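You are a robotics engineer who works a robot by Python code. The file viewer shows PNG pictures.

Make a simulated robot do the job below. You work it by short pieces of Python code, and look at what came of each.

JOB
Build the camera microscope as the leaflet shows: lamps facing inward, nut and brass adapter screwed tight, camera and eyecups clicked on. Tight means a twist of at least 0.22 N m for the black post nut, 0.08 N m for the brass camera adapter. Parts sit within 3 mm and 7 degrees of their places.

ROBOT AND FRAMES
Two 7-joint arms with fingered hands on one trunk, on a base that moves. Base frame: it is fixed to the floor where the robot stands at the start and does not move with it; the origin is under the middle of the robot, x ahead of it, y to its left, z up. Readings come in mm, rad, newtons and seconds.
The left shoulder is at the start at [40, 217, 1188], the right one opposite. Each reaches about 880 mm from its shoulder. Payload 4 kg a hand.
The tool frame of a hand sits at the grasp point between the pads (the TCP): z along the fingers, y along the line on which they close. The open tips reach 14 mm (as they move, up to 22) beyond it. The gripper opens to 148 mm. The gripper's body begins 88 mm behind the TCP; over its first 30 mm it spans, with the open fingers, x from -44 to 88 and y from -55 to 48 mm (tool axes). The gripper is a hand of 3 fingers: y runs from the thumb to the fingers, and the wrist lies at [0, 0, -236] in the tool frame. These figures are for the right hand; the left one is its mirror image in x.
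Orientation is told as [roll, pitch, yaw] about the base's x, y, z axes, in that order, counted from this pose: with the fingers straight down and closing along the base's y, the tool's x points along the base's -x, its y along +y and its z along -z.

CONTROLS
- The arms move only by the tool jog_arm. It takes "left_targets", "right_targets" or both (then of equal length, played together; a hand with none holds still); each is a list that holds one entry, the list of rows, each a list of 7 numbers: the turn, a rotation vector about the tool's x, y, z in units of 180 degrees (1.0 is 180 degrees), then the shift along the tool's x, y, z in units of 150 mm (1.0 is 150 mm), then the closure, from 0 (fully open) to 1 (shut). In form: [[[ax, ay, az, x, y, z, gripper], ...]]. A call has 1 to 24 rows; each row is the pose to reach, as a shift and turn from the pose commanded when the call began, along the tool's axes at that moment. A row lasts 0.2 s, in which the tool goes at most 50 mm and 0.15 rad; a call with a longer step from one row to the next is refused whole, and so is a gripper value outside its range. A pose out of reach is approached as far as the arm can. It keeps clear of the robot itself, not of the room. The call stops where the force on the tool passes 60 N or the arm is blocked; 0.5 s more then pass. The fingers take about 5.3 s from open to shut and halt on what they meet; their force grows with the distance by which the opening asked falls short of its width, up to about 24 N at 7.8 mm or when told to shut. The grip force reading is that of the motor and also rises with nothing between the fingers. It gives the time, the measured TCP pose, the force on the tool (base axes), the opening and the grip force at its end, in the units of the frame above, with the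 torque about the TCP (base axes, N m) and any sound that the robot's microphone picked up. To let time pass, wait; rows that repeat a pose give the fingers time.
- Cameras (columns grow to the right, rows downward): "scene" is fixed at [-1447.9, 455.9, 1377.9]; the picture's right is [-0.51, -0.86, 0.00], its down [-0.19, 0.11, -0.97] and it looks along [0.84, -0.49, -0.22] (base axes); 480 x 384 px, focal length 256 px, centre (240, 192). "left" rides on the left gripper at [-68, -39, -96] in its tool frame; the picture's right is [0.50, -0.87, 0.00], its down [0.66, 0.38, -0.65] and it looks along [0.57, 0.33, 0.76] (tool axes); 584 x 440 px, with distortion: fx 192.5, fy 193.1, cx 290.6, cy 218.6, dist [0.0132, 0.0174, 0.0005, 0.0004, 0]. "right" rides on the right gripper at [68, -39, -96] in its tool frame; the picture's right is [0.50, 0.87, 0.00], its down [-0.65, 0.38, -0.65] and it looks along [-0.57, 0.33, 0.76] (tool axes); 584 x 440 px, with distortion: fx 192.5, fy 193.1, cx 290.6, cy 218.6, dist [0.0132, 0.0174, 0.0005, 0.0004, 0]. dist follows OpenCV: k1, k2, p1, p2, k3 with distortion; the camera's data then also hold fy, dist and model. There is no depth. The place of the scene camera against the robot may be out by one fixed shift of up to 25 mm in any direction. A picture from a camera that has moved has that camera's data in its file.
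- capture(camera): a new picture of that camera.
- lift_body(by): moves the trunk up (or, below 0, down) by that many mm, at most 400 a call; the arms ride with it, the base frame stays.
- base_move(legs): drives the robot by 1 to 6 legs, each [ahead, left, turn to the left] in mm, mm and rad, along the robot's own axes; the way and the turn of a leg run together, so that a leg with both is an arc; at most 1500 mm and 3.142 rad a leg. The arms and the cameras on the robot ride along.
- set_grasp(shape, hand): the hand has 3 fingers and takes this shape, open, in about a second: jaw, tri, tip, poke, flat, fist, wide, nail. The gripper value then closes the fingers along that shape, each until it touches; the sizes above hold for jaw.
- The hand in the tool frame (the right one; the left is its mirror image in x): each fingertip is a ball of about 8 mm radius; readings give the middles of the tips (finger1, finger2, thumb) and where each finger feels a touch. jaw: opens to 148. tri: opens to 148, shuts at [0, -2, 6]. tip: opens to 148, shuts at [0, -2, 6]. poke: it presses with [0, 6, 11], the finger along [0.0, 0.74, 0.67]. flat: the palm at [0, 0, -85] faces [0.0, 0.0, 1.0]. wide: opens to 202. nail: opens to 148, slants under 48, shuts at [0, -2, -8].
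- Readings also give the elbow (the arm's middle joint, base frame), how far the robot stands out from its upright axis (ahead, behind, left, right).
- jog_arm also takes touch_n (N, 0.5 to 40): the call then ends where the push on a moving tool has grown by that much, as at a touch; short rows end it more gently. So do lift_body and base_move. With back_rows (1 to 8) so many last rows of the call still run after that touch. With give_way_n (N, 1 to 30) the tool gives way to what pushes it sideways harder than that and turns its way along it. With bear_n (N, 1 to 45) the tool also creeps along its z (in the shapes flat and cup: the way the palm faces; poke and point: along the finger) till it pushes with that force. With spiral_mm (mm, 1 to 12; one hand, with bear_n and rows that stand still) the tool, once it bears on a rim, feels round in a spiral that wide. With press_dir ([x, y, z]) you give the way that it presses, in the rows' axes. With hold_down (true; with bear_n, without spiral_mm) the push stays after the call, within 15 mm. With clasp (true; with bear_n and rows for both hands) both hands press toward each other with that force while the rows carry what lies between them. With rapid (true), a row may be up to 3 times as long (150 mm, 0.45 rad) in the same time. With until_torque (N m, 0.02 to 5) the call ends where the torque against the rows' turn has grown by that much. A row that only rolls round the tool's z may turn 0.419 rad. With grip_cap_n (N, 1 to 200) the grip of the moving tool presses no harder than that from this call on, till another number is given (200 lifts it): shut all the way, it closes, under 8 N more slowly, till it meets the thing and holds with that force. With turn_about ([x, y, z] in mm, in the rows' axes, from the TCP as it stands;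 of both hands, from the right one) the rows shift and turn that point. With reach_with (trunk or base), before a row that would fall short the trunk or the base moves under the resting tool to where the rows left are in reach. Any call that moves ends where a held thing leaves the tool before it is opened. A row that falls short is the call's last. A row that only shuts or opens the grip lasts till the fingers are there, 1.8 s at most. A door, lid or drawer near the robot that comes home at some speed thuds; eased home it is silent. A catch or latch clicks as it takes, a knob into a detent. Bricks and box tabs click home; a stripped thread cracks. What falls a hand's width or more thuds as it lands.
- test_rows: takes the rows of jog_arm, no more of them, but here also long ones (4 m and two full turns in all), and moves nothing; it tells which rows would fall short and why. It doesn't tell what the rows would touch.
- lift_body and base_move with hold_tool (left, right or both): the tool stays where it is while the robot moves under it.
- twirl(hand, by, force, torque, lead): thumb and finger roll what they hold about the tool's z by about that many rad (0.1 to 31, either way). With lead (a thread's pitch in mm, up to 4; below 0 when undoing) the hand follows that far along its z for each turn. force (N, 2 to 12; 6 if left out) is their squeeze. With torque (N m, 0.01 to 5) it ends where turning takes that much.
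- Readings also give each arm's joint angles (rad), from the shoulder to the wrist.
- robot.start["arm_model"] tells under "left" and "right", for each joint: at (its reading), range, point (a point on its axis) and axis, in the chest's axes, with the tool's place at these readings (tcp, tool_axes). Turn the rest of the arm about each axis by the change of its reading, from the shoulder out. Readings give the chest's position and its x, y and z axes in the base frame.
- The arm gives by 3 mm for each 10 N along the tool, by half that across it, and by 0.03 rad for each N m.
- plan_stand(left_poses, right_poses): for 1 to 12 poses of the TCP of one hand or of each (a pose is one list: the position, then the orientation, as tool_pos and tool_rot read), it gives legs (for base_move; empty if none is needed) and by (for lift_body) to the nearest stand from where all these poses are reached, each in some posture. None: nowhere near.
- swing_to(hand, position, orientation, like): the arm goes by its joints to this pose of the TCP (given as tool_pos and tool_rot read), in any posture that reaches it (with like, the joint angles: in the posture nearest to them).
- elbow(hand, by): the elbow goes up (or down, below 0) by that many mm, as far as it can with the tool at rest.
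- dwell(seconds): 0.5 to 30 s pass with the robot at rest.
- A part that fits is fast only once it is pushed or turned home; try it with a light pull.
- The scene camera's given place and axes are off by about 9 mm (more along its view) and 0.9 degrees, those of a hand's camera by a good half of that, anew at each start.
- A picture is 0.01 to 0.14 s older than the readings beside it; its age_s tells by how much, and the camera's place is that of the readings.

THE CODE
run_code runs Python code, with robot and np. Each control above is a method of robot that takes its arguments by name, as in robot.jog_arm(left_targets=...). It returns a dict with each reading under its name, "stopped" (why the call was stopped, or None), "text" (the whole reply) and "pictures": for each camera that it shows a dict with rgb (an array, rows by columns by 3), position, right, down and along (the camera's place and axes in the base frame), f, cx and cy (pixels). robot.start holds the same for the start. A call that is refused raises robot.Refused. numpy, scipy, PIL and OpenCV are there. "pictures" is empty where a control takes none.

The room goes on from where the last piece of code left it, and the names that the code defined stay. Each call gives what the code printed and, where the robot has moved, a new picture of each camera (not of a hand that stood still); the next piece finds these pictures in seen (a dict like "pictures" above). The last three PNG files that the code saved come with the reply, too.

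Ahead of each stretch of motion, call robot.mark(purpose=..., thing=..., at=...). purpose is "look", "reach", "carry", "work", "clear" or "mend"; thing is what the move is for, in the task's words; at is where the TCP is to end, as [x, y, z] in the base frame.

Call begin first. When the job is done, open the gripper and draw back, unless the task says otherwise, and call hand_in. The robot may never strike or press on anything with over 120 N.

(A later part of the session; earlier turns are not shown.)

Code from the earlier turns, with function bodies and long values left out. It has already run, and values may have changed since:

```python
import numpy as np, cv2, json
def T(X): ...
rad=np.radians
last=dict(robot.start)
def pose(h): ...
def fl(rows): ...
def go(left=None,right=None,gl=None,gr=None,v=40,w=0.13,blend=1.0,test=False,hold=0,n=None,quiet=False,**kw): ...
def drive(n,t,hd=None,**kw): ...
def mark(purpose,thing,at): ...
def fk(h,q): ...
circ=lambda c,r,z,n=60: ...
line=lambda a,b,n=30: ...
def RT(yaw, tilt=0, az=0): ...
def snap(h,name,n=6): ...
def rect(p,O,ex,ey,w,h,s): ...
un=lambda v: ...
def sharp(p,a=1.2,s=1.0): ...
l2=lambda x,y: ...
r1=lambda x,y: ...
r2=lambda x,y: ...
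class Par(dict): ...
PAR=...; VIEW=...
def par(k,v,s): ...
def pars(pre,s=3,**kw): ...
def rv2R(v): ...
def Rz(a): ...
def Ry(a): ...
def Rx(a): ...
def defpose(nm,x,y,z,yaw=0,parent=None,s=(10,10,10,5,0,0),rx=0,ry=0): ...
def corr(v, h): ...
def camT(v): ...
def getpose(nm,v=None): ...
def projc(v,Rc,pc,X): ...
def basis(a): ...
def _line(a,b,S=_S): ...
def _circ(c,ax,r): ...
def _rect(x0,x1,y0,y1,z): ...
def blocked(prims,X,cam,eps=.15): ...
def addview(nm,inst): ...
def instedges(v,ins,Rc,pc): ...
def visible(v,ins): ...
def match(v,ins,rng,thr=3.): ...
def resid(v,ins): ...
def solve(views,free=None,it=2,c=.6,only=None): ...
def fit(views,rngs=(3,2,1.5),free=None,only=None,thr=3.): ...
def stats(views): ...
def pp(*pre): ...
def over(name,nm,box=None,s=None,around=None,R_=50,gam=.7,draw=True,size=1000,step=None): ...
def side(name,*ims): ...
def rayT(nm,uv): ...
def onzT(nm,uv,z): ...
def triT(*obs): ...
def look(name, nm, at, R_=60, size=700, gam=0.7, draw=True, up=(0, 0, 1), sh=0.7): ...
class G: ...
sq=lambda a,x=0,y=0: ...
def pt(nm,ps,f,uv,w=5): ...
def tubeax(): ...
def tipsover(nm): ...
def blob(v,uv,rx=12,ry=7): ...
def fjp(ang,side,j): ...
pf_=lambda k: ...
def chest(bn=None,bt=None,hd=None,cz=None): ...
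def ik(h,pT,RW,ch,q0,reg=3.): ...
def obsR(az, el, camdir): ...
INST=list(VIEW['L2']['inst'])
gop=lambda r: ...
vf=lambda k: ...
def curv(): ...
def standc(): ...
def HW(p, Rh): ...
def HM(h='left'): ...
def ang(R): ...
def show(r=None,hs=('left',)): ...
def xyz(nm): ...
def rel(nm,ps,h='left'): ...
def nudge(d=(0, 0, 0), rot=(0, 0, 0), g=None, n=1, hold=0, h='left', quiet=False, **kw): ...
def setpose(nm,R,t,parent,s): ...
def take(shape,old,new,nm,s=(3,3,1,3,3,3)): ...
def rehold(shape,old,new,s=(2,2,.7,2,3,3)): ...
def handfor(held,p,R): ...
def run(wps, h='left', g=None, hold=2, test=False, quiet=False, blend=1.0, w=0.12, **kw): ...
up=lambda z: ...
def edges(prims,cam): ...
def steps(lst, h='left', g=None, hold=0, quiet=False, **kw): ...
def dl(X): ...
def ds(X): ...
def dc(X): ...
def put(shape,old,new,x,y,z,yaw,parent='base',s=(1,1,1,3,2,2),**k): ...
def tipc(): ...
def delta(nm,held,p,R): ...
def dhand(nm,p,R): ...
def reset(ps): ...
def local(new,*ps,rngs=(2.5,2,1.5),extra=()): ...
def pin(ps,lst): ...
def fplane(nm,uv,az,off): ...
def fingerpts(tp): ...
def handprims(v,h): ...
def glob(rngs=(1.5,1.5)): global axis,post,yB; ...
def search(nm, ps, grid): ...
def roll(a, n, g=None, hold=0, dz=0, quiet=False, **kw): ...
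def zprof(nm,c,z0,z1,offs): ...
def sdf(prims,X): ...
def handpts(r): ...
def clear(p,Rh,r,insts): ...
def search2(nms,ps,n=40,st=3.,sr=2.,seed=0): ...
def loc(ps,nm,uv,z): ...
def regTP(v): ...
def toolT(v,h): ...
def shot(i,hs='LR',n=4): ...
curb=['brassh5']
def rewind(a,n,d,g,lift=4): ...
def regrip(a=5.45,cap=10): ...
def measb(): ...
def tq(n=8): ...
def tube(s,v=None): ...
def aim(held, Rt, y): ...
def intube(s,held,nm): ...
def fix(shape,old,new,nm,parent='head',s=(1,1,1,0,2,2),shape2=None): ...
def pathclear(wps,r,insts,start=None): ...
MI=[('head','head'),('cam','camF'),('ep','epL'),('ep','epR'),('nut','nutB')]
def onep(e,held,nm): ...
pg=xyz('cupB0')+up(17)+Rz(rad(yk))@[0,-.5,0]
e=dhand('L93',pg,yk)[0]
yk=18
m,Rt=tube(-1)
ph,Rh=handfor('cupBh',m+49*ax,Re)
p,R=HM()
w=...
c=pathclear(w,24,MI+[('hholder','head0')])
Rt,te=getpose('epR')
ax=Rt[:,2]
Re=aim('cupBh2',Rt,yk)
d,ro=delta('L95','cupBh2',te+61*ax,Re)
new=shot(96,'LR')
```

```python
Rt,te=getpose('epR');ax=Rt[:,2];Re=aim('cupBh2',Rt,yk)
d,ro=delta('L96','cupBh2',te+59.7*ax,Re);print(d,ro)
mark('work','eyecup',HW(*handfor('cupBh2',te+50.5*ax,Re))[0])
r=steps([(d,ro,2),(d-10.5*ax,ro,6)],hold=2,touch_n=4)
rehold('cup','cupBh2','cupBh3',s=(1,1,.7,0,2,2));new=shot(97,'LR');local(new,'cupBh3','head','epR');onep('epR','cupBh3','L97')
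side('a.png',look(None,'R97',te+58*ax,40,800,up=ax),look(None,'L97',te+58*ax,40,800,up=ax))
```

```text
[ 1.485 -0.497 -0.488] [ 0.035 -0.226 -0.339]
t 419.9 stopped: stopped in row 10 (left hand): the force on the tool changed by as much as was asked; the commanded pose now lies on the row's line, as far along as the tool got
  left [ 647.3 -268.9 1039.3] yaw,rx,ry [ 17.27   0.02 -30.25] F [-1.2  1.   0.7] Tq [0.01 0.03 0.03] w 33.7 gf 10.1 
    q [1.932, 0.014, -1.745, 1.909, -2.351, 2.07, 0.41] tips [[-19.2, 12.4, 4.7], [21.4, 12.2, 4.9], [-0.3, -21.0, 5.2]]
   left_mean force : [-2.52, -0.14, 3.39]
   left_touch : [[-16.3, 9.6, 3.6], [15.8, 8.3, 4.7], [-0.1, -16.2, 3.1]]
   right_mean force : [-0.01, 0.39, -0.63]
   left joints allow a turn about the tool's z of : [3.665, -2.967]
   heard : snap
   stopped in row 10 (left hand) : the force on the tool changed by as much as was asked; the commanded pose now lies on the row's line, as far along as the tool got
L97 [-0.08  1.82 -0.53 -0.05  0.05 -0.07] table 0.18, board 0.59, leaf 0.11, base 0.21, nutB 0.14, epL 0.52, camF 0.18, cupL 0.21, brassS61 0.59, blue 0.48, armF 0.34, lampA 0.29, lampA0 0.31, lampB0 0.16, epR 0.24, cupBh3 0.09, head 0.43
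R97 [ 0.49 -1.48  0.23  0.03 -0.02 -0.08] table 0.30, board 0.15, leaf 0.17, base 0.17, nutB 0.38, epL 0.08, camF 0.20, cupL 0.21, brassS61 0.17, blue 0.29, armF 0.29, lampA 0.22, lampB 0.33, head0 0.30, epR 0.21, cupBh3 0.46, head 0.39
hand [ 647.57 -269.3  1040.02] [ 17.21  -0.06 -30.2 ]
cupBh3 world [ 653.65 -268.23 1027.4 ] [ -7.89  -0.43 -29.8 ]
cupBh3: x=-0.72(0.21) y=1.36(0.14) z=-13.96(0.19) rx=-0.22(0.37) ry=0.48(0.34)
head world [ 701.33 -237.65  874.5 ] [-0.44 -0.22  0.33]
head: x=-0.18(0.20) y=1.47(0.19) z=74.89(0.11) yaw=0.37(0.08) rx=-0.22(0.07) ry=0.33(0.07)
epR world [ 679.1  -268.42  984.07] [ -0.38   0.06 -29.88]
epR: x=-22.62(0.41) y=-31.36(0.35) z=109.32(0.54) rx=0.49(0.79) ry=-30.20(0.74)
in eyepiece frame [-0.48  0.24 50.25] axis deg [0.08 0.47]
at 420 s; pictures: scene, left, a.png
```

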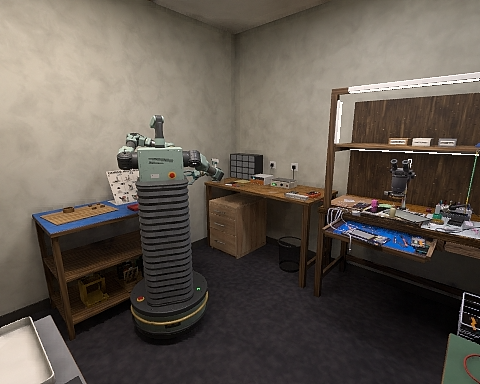

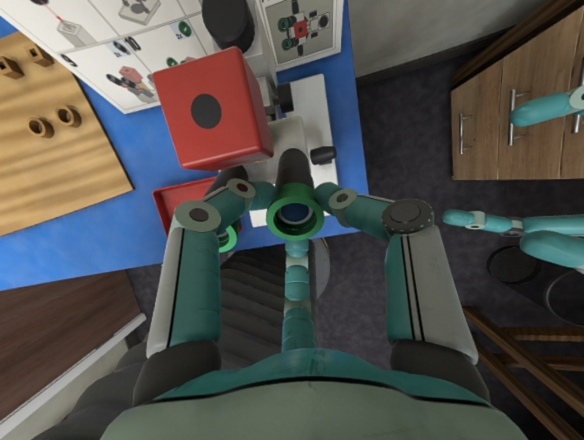

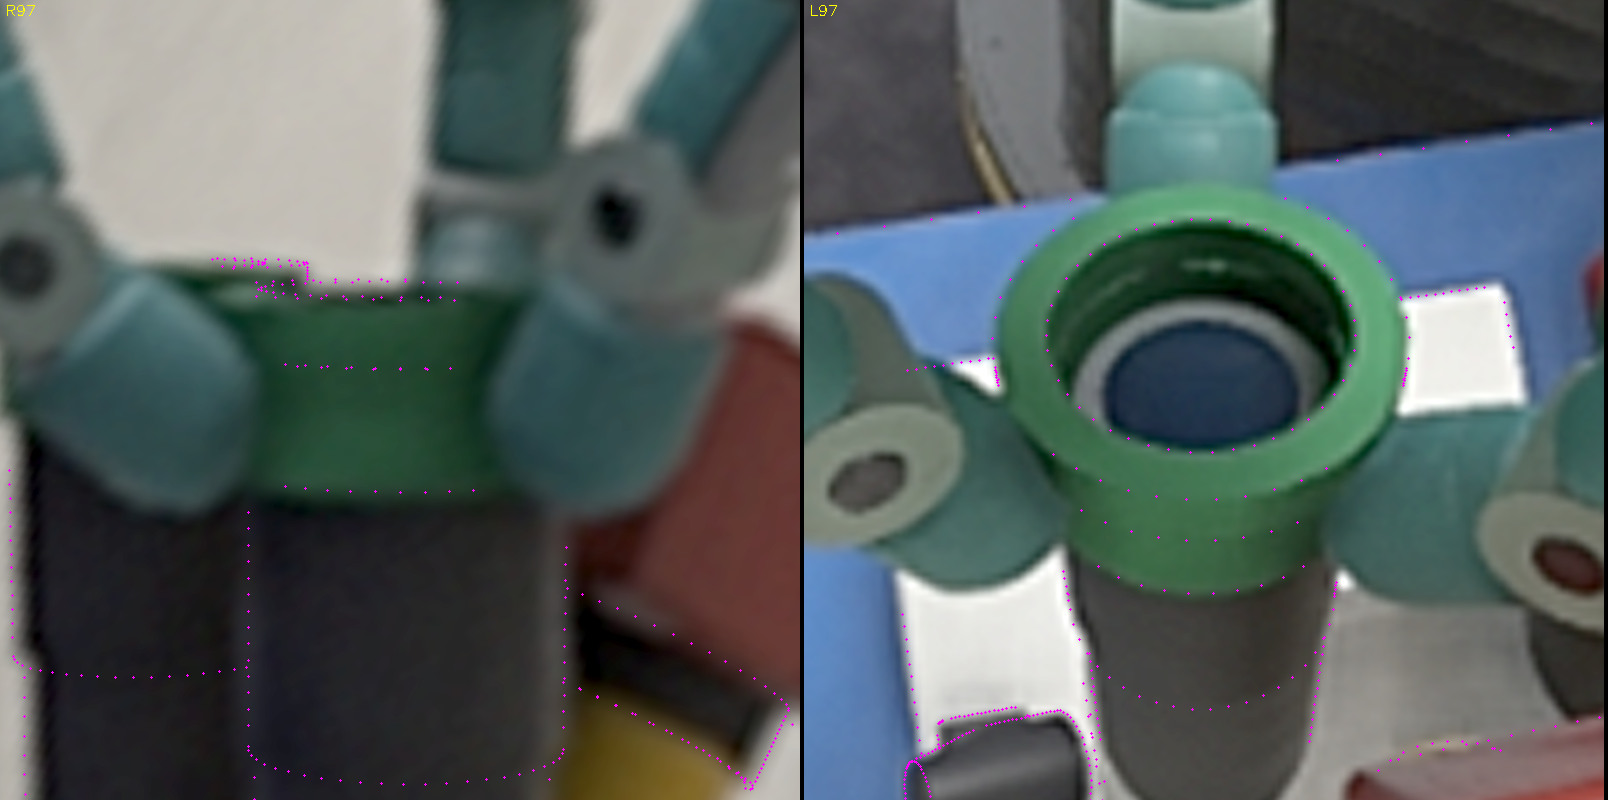

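```python
r=steps([(4.2*ax,(0,0,0),3)],hold=2)
new=shot(98,'LR');local(new,'cupBh3');onep('epR','cupBh3','L98')
side('a.png',look(None,'R98',te+45*ax,45,800,up=ax,draw=False),look(None,'L98',te+50*ax,40,800,up=ax,draw=False))
```

```text
t 420.9 stopped: None
  left [ 646.4 -268.4 1040.9] yaw,rx,ry [ 17.27   0.02 -30.25] F [-0.6  0.6 -1.5] Tq [ 0.01  0.03 -0.05] w 33.4 gf 10.1 
    q [1.937, 0.012, -1.742, 1.911, -2.346, 2.075, 0.41] tips [[-19.2, 12.4, 4.7], [21.4, 12.2, 4.9], [-0.3, -21.0, 5.2]]
   left_mean force : [-0.08, 0.39, -0.81]
   left_touch : [[-16.7, 10.2, 4.1], [15.8, 9.0, 4.6], [0.2, -15.9, 2.5]]
   right_mean force : [-0.17, 0.2, 0.0]
   left joints allow a turn about the tool's z of : [3.665, -2.967]
L98 [ 0.42  1.03 -0.23 -0.07 -0.01 -0.07] table 0.17, board 0.58, leaf 0.10, base 0.21, nutB 0.17, epL 0.32, epR 0.37, camF 0.20, cupL 0.34, brassS61 0.52, blue 0.57, armF 0.36, head 0.40, lampA 0.30, lampA0 0.27, lampB0 0.18, cupBh3 0.09
R98 [ 0.41 -1.4   0.3   0.03 -0.03 -0.09] table 0.32, board 0.15, leaf 0.15, base 0.17, nutB 0.38, epL 0.09, epR 0.54, camF 0.25, cupL 0.19, brassS61 0.18, blue 0.32, armF 0.29, head 0.41, lampA 0.20, lampB 0.27, head0 0.33, cupBh3 0.38
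hand [ 646.31 -269.31 1042.62] [ 17.21  -0.08 -30.26]
cupBh3 world [ 652.54 -268.19 1029.85] [ -7.91  -0.54 -30.12]
cupBh3: x=-0.67(0.21) y=1.40(0.14) z=-14.17(0.19) rx=-0.38(0.37) ry=0.26(0.34)
in eyepiece frame [-0.22  0.28 52.93] axis deg [-0.25  0.57]
at 421 s; pictures: scene, a.png
```

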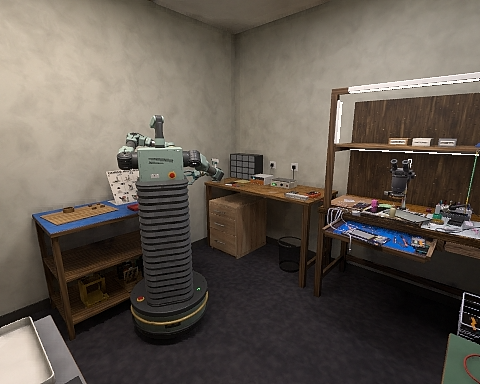

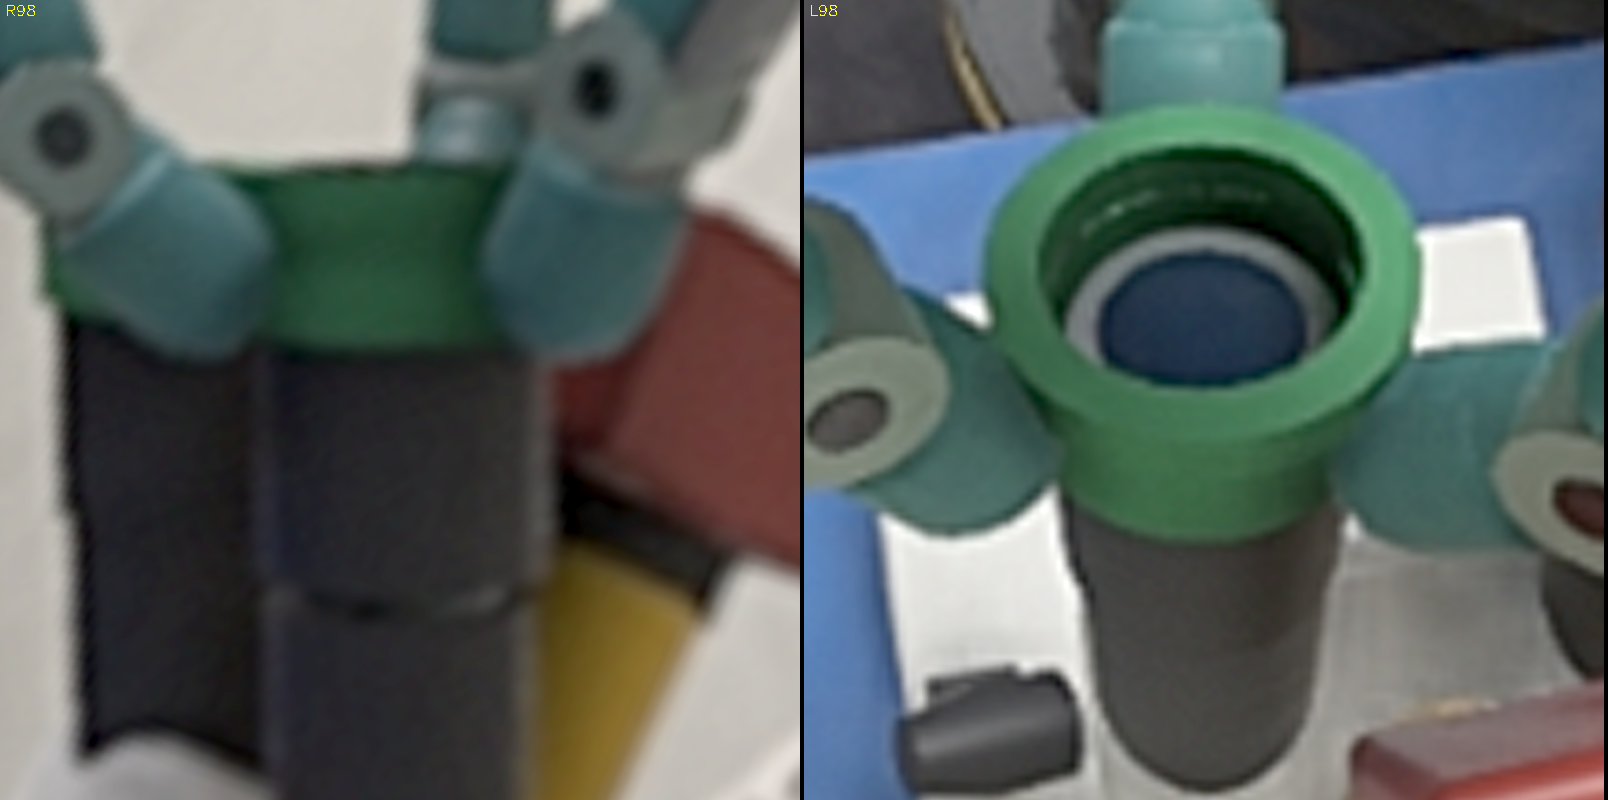

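```python
r=steps([(-3.9*ax,(0,0,0),3)],hold=1,touch_n=4)
p,R=HM()
mark('clear','eyecup',HW(p+50*ax,R)[0])
nudge(g=gop(34.5),hold=1,quiet=True)
fix('cup','cupBh3','cupR','L97');MI.append(('cup','cupR'))
new=shot(99,'LR');local(new,'cupR','epR','head');intube(-1,'epR','L99');intube(-1,'cupR','L99')
side('a.png',look(None,'R99',te+45*ax,55,800,up=ax,draw=False),look(None,'L99',te+50*ax,60,800,up=ax))
Rr,tr=rel('L99','cupR');c_,r_=tipc();print(tr,c_,r_)
Rv,tv=getpose('left',VIEW['L99']);print([clear(tv+k*ax,Rv,34.5,MI) for k in (0,8,16,30)])
```

```text
t 422.0 stopped: None
  left [ 647.7 -269.5 1038.6] yaw,rx,ry [ 17.27   0.02 -30.25] F [-1.8  1.1  0.5] Tq [ 0.    0.07 -0.03] w 33.2 gf 10.0 
    q [1.934, 0.014, -1.745, 1.909, -2.349, 2.07, 0.408] tips [[-19.2, 12.4, 4.7], [21.4, 12.2, 4.9], [-0.3, -21.0, 5.2]]
   left_touch : [[-15.7, 10.0, 4.1], [15.9, 8.1, 5.1], [0.3, -15.0, 2.8]]
   left joints allow a turn about the tool's z of : [3.665, -2.967]
L99 [-0.66  0.49  0.09 -0.13  0.14 -0.04] table 0.18, board 0.59, leaf 0.11, base 0.21, nutB 0.17, epL 0.72, camF 0.22, cupL 0.24, brassS61 0.53, blue 0.61, armF 0.38, lampA 0.30, lampA0 0.28, lampB0 0.19, epR 0.27, cupR 0.15, head 0.34
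R99 [ 0.42 -1.38  0.39  0.03 -0.02 -0.09] table 0.28, board 0.14, leaf 0.15, base 0.16, nutB 0.38, epL 0.11, camF 0.24, cupL 0.37, brassS61 0.19, blue 0.33, armF 0.28, lampA 0.21, lampB 0.28, head0 0.32, epR 0.16, cupR 0.37, head 0.42
hand [ 648.62 -270.1  1039.46] [ 17.14  -0.36 -30.23]
cupR world [ 653.28 -268.04 1027.25] [ -7.97  -0.44 -29.9 ]
cupR: x=-48.74(0.11) y=-31.46(0.11) z=152.56(0.20) rx=-0.06(0.34) ry=-30.07(0.26)
epR world [ 679.03 -268.25  983.86] [ -0.44   0.04 -30.06]
epR: x=-22.86(0.42) y=-31.35(0.33) z=109.25(0.54) rx=0.42(0.64) ry=-30.23(0.69)
head world [ 701.83 -237.35  874.47] [-0.48 -0.14  0.17]
head: x=0.31(0.18) y=1.78(0.20) z=74.86(0.10) yaw=0.34(0.06) rx=-0.14(0.07) ry=0.17(0.07)
in tube frame [ -0.05  -0.39 -22.24] axis deg [-0.23 -0.4 ]
in tube frame [-0.8  -0.51 28.21] axis deg [-0.07  0.06]
[ -1.39    2.666 -12.886] [-0.464  0.278] 34.07773704894511
[[6.6, 5.6, 10.4, 99.4, 78.8], [7.0, 4.7, 9.8, 106.8, 86.8], [7.8, 5.5, 10.4, 114.3, 94.8], [16.1, 14.5, 17.9, 127.4, 108.8]]
at 423 s; pictures: scene, left, a.png
```

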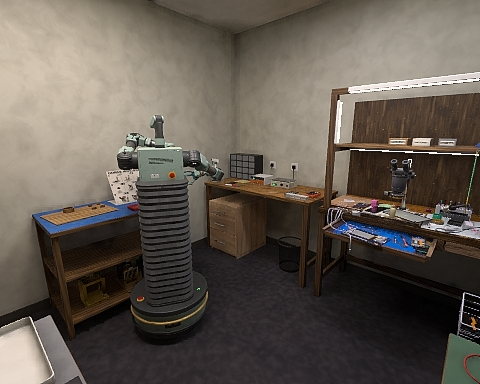

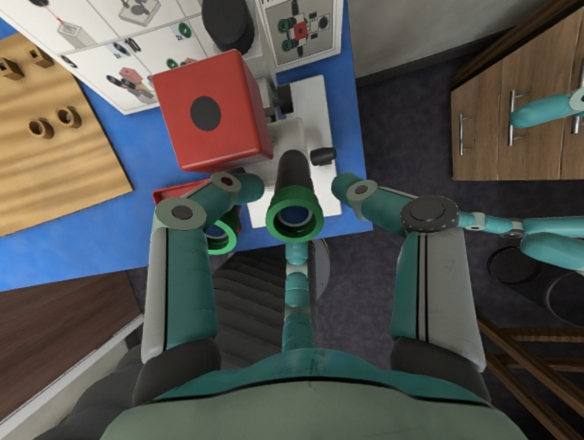

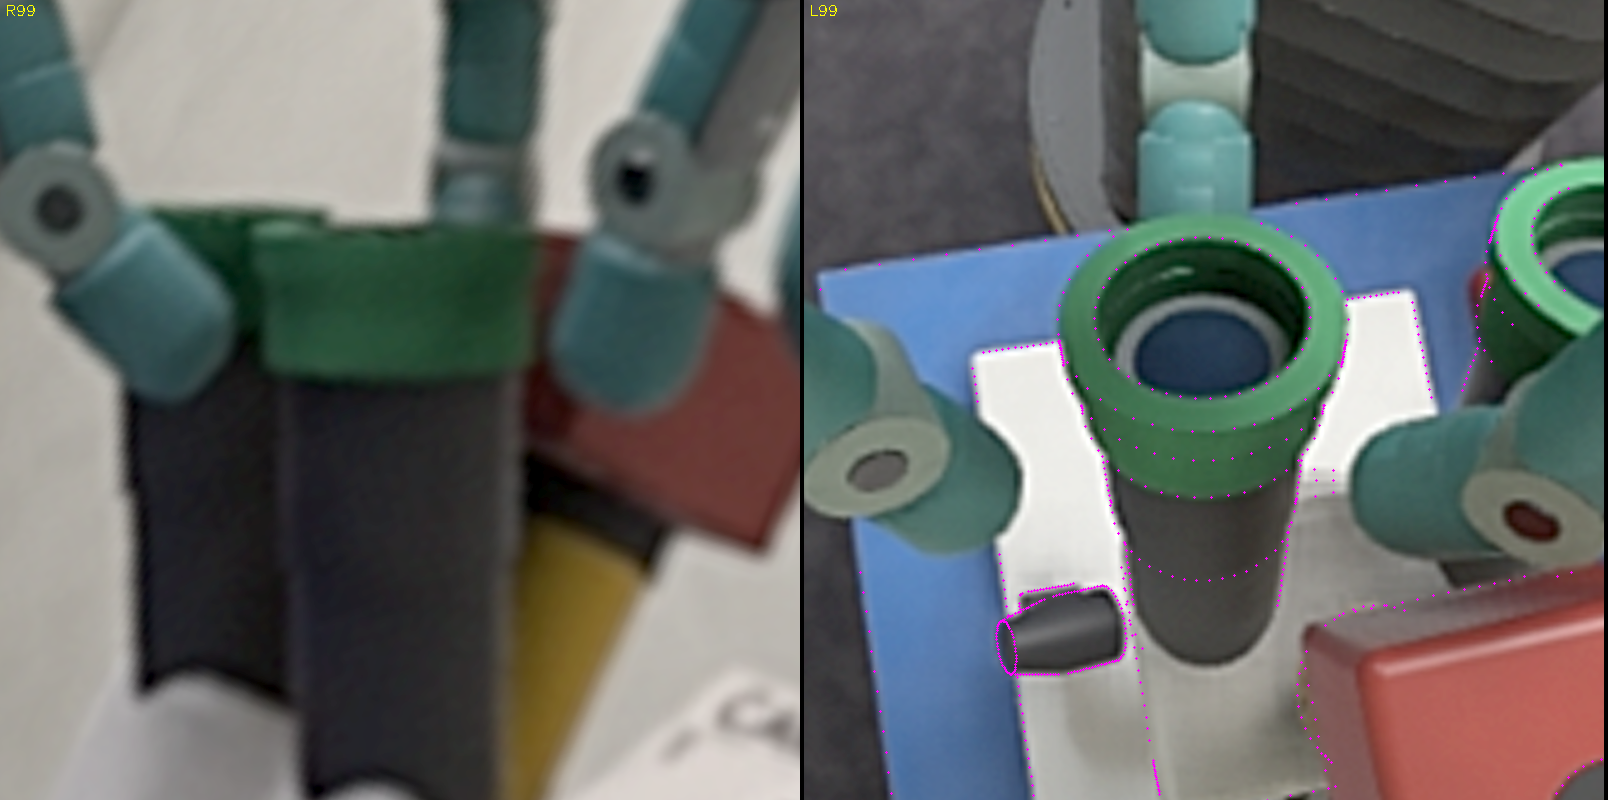

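```python
p,R=HM();off=R@np.r_[.6*(tr[:2]-c_),0]
end=((670,-90,1150),Ry(rad(-8))@Rz(rad(50)))
w=[(p+off+5*ax,R,6),(p+off+45*ax,R,14),(p+85*ax+[8,25,10],Ry(rad(-26))@Rz(rad(22)),28,0.),(end[0],end[1],30,0.)]
print(pathclear(w[:2],34,MI),pathclear(w[2:3],50,MI,(w[1][0],R)),pathclear(w[3:],82,MI,w[2][:2]))
if run(w,test=True):
    mark('clear','camera microscope',HW(*end)[0])
    run(w)
    new=shot(100,'LR');local(new)
    c=xyz('base')+[20,0,130]
    side('a.png',look(None,'R100',c,190,900,draw=False),look(None,'L100',c,190,900,draw=False))
    side('b.png',look(None,'R100',c,190,900),look(None,'L100',c,190,900))
```

```text
[5.7, 5.9] [30.5] [66.8]
15 rows: every row is in reach
t 426.7 stopped: None
  left [ 670.6  -89.6 1149.6] yaw,rx,ry [49.92  0.03 -8.17] F [-0.  -0.1 -0.5] Tq [0.   0.01 0.  ] w 147.6 gf 0.0 
    q [2.004, 0.616, -1.389, 2.121, -1.991, 2.276, 0.559] tips [[-71.1, 40.8, 6.7], [71.6, 40.3, 5.9], [0.2, -81.6, 6.2]]
   left_mean force : [-0.05, 0.22, -0.3]
   right_mean force : [0.15, 0.01, -0.13]
   left joints allow a turn about the tool's z of : [3.665, -2.793]
L100 [ 1.78  1.25 -0.79 -0.1   0.08 -0.11] table 0.09, board 0.17, leaf 0.08, base 0.15, nutB 0.15, epL 0.19, epR 0.42, camF 0.13, cupL 0.15, cupR 0.11, brassS61 0.15, blue 0.17, armF 0.28, head 0.27, lampB 0.22
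R100 [ 0.36 -1.42  0.38  0.03 -0.03 -0.07] table 0.28, board 0.14, leaf 0.24, base 0.16, nutB 0.39, epL 0.10, epR 0.35, camF 0.15, cupL 0.25, cupR 0.31, brassS61 0.10, blue 0.24, armF 0.30, head 0.42, lampA 0.23, lampB 0.31, head0 0.32
hand [ 670.77  -89.59 1150.3 ] [49.82 -0.09 -8.09]
at 427 s; pictures: scene, left, a.png, b.png
```

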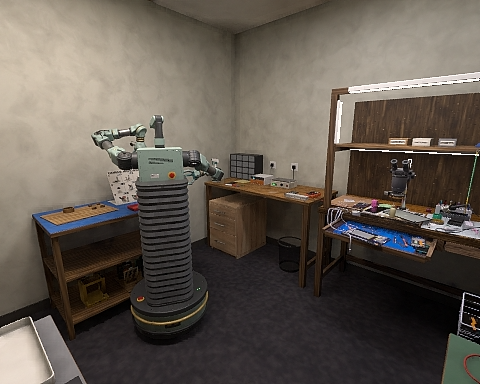

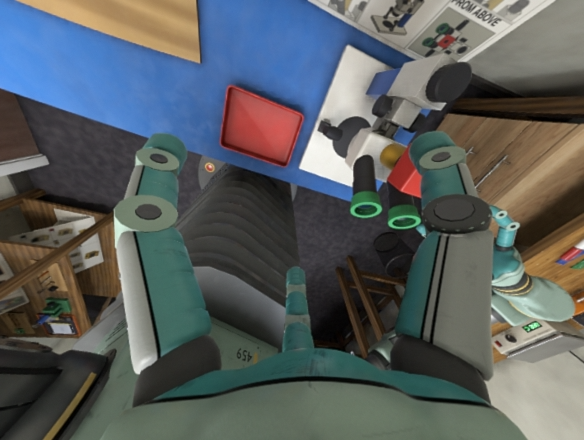

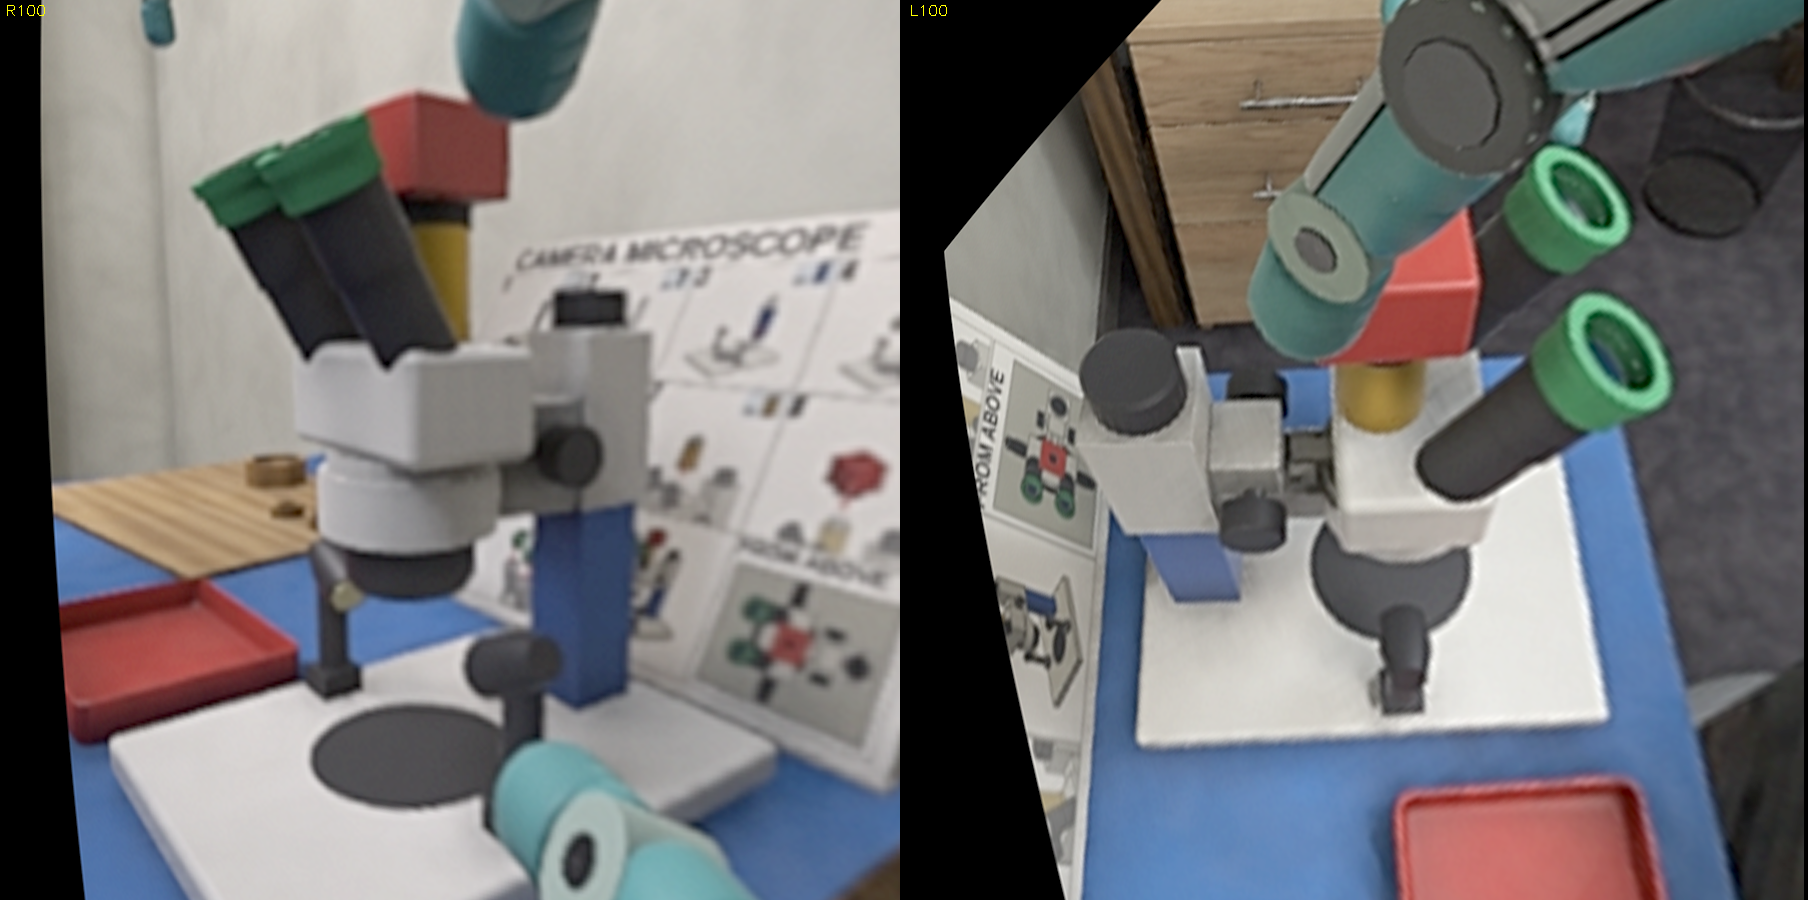

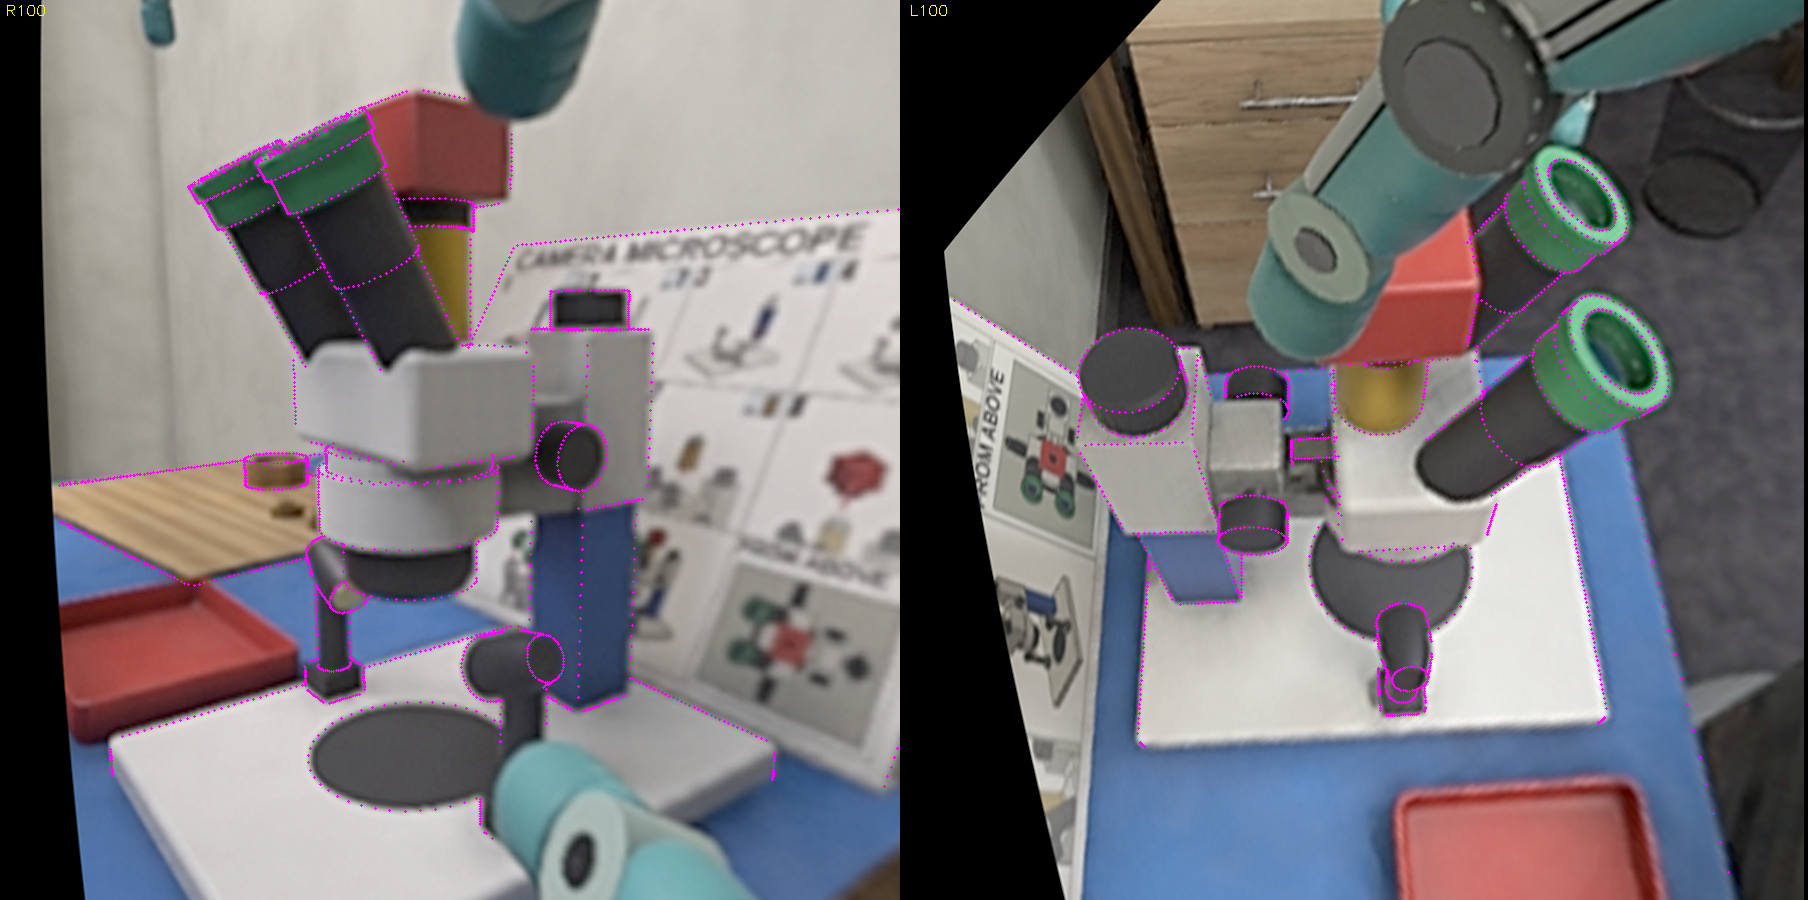

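```python
names=['lampA','lampB','blue','armF','nutB','head',curb[0],'camF','epL','epR','cupL','cupR']
import io,contextlib
with contextlib.redirect_stdout(io.StringIO()): local(new,*names)
Rb0,tb0=getpose('base');a_=tubeax()
hm=lambda s:np.array([PAR['head.tx'],s*PAR['head.ty'],PAR['head.tz']+75])
nom={'blue':(100,0,0),'armF':(100,0,100),'head':(0,0,75),curb[0]:(10,0,175),'camF':(10,0,220),'epL':hm(1)-22*a_,'epR':hm(-1)-22*a_,'cupL':hm(1)+28*a_,'cupR':hm(-1)+28*a_}
for n_ in names:
    R_,t_=getpose(n_);q=Rb0.T@(t_-tb0);print(n_,q.round(1),ang(Rb0.T@R_).round(1),'off',np.linalg.norm(q-nom[n_]).round(1) if n_ in nom else '')
pp('base.');pp('nut.');print(HM('right')[0],last['right_grip_width'])
```

```text
lampA [ -0.1 -71.9  -0. ] [89.6 -0.1 -0.1] off 
lampB [ 0.3 71.9 -0.6] [-88.3  -0.2  -0.2] off 
blue [99.6  0.4 -0.2] [-0.1  0.3  0.1] off 0.6
armF [ 99.8  -0.1 100. ] [-1.5  0.5 -0. ] off 0.2
nutB [ 99.3  -0.  180.3] [-0.  -0.   0.1] off 
head [ 0.2  1.5 74.8] [ 0.3 -0.  -0. ] off 1.5
brassS61 [ 10.2   1.5 174.5] [ 0.3 -0.1 -0. ] off 1.6
camF [ 10.1   1.1 219.5] [ 1.2 -0.2 -0.5] off 1.2
epL [-22.6  32.6 183.8] [  0.3  -0.2 -30.5] off 1.8
epR [-22.2 -29.7 184. ] [  0.3   0.3 -30.3] off 1.5
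cupL [-48.3  32.4 227.4] [  0.3   0.  -30.4] off 1.5
cupR [-48.3 -30.4 227.3] [ -7.2  -0.1 -30.1] off 0.8
base. x0=-104.37(0.07) x1=133.72(0.11) hw=89.17(0.06) rd=44.88(0.03) sy=71.69(0.07) sa=11.07(0.06) sh=14.15(0.19) hole=5.51(0.13) px=99.61(0.09) pa=11.95(0.02) ph=177.52(0.18) sr=3.87(0.08) st=188.83(0.20) ro=3.17(0.15) th=22.00(0.00) sro=1.19(0.23) pro=-0.09(0.10) st0=187.00(1.00) sr2=2.31(0.18)
nut. r=17.94(0.03) h=17.23(0.08)
[ 623.784 -444.688  972.1  ] 106.2
at 427 s; pictures: none, as the robot has not moved
```

Request:
hand_in()

```text
Handed in.
```

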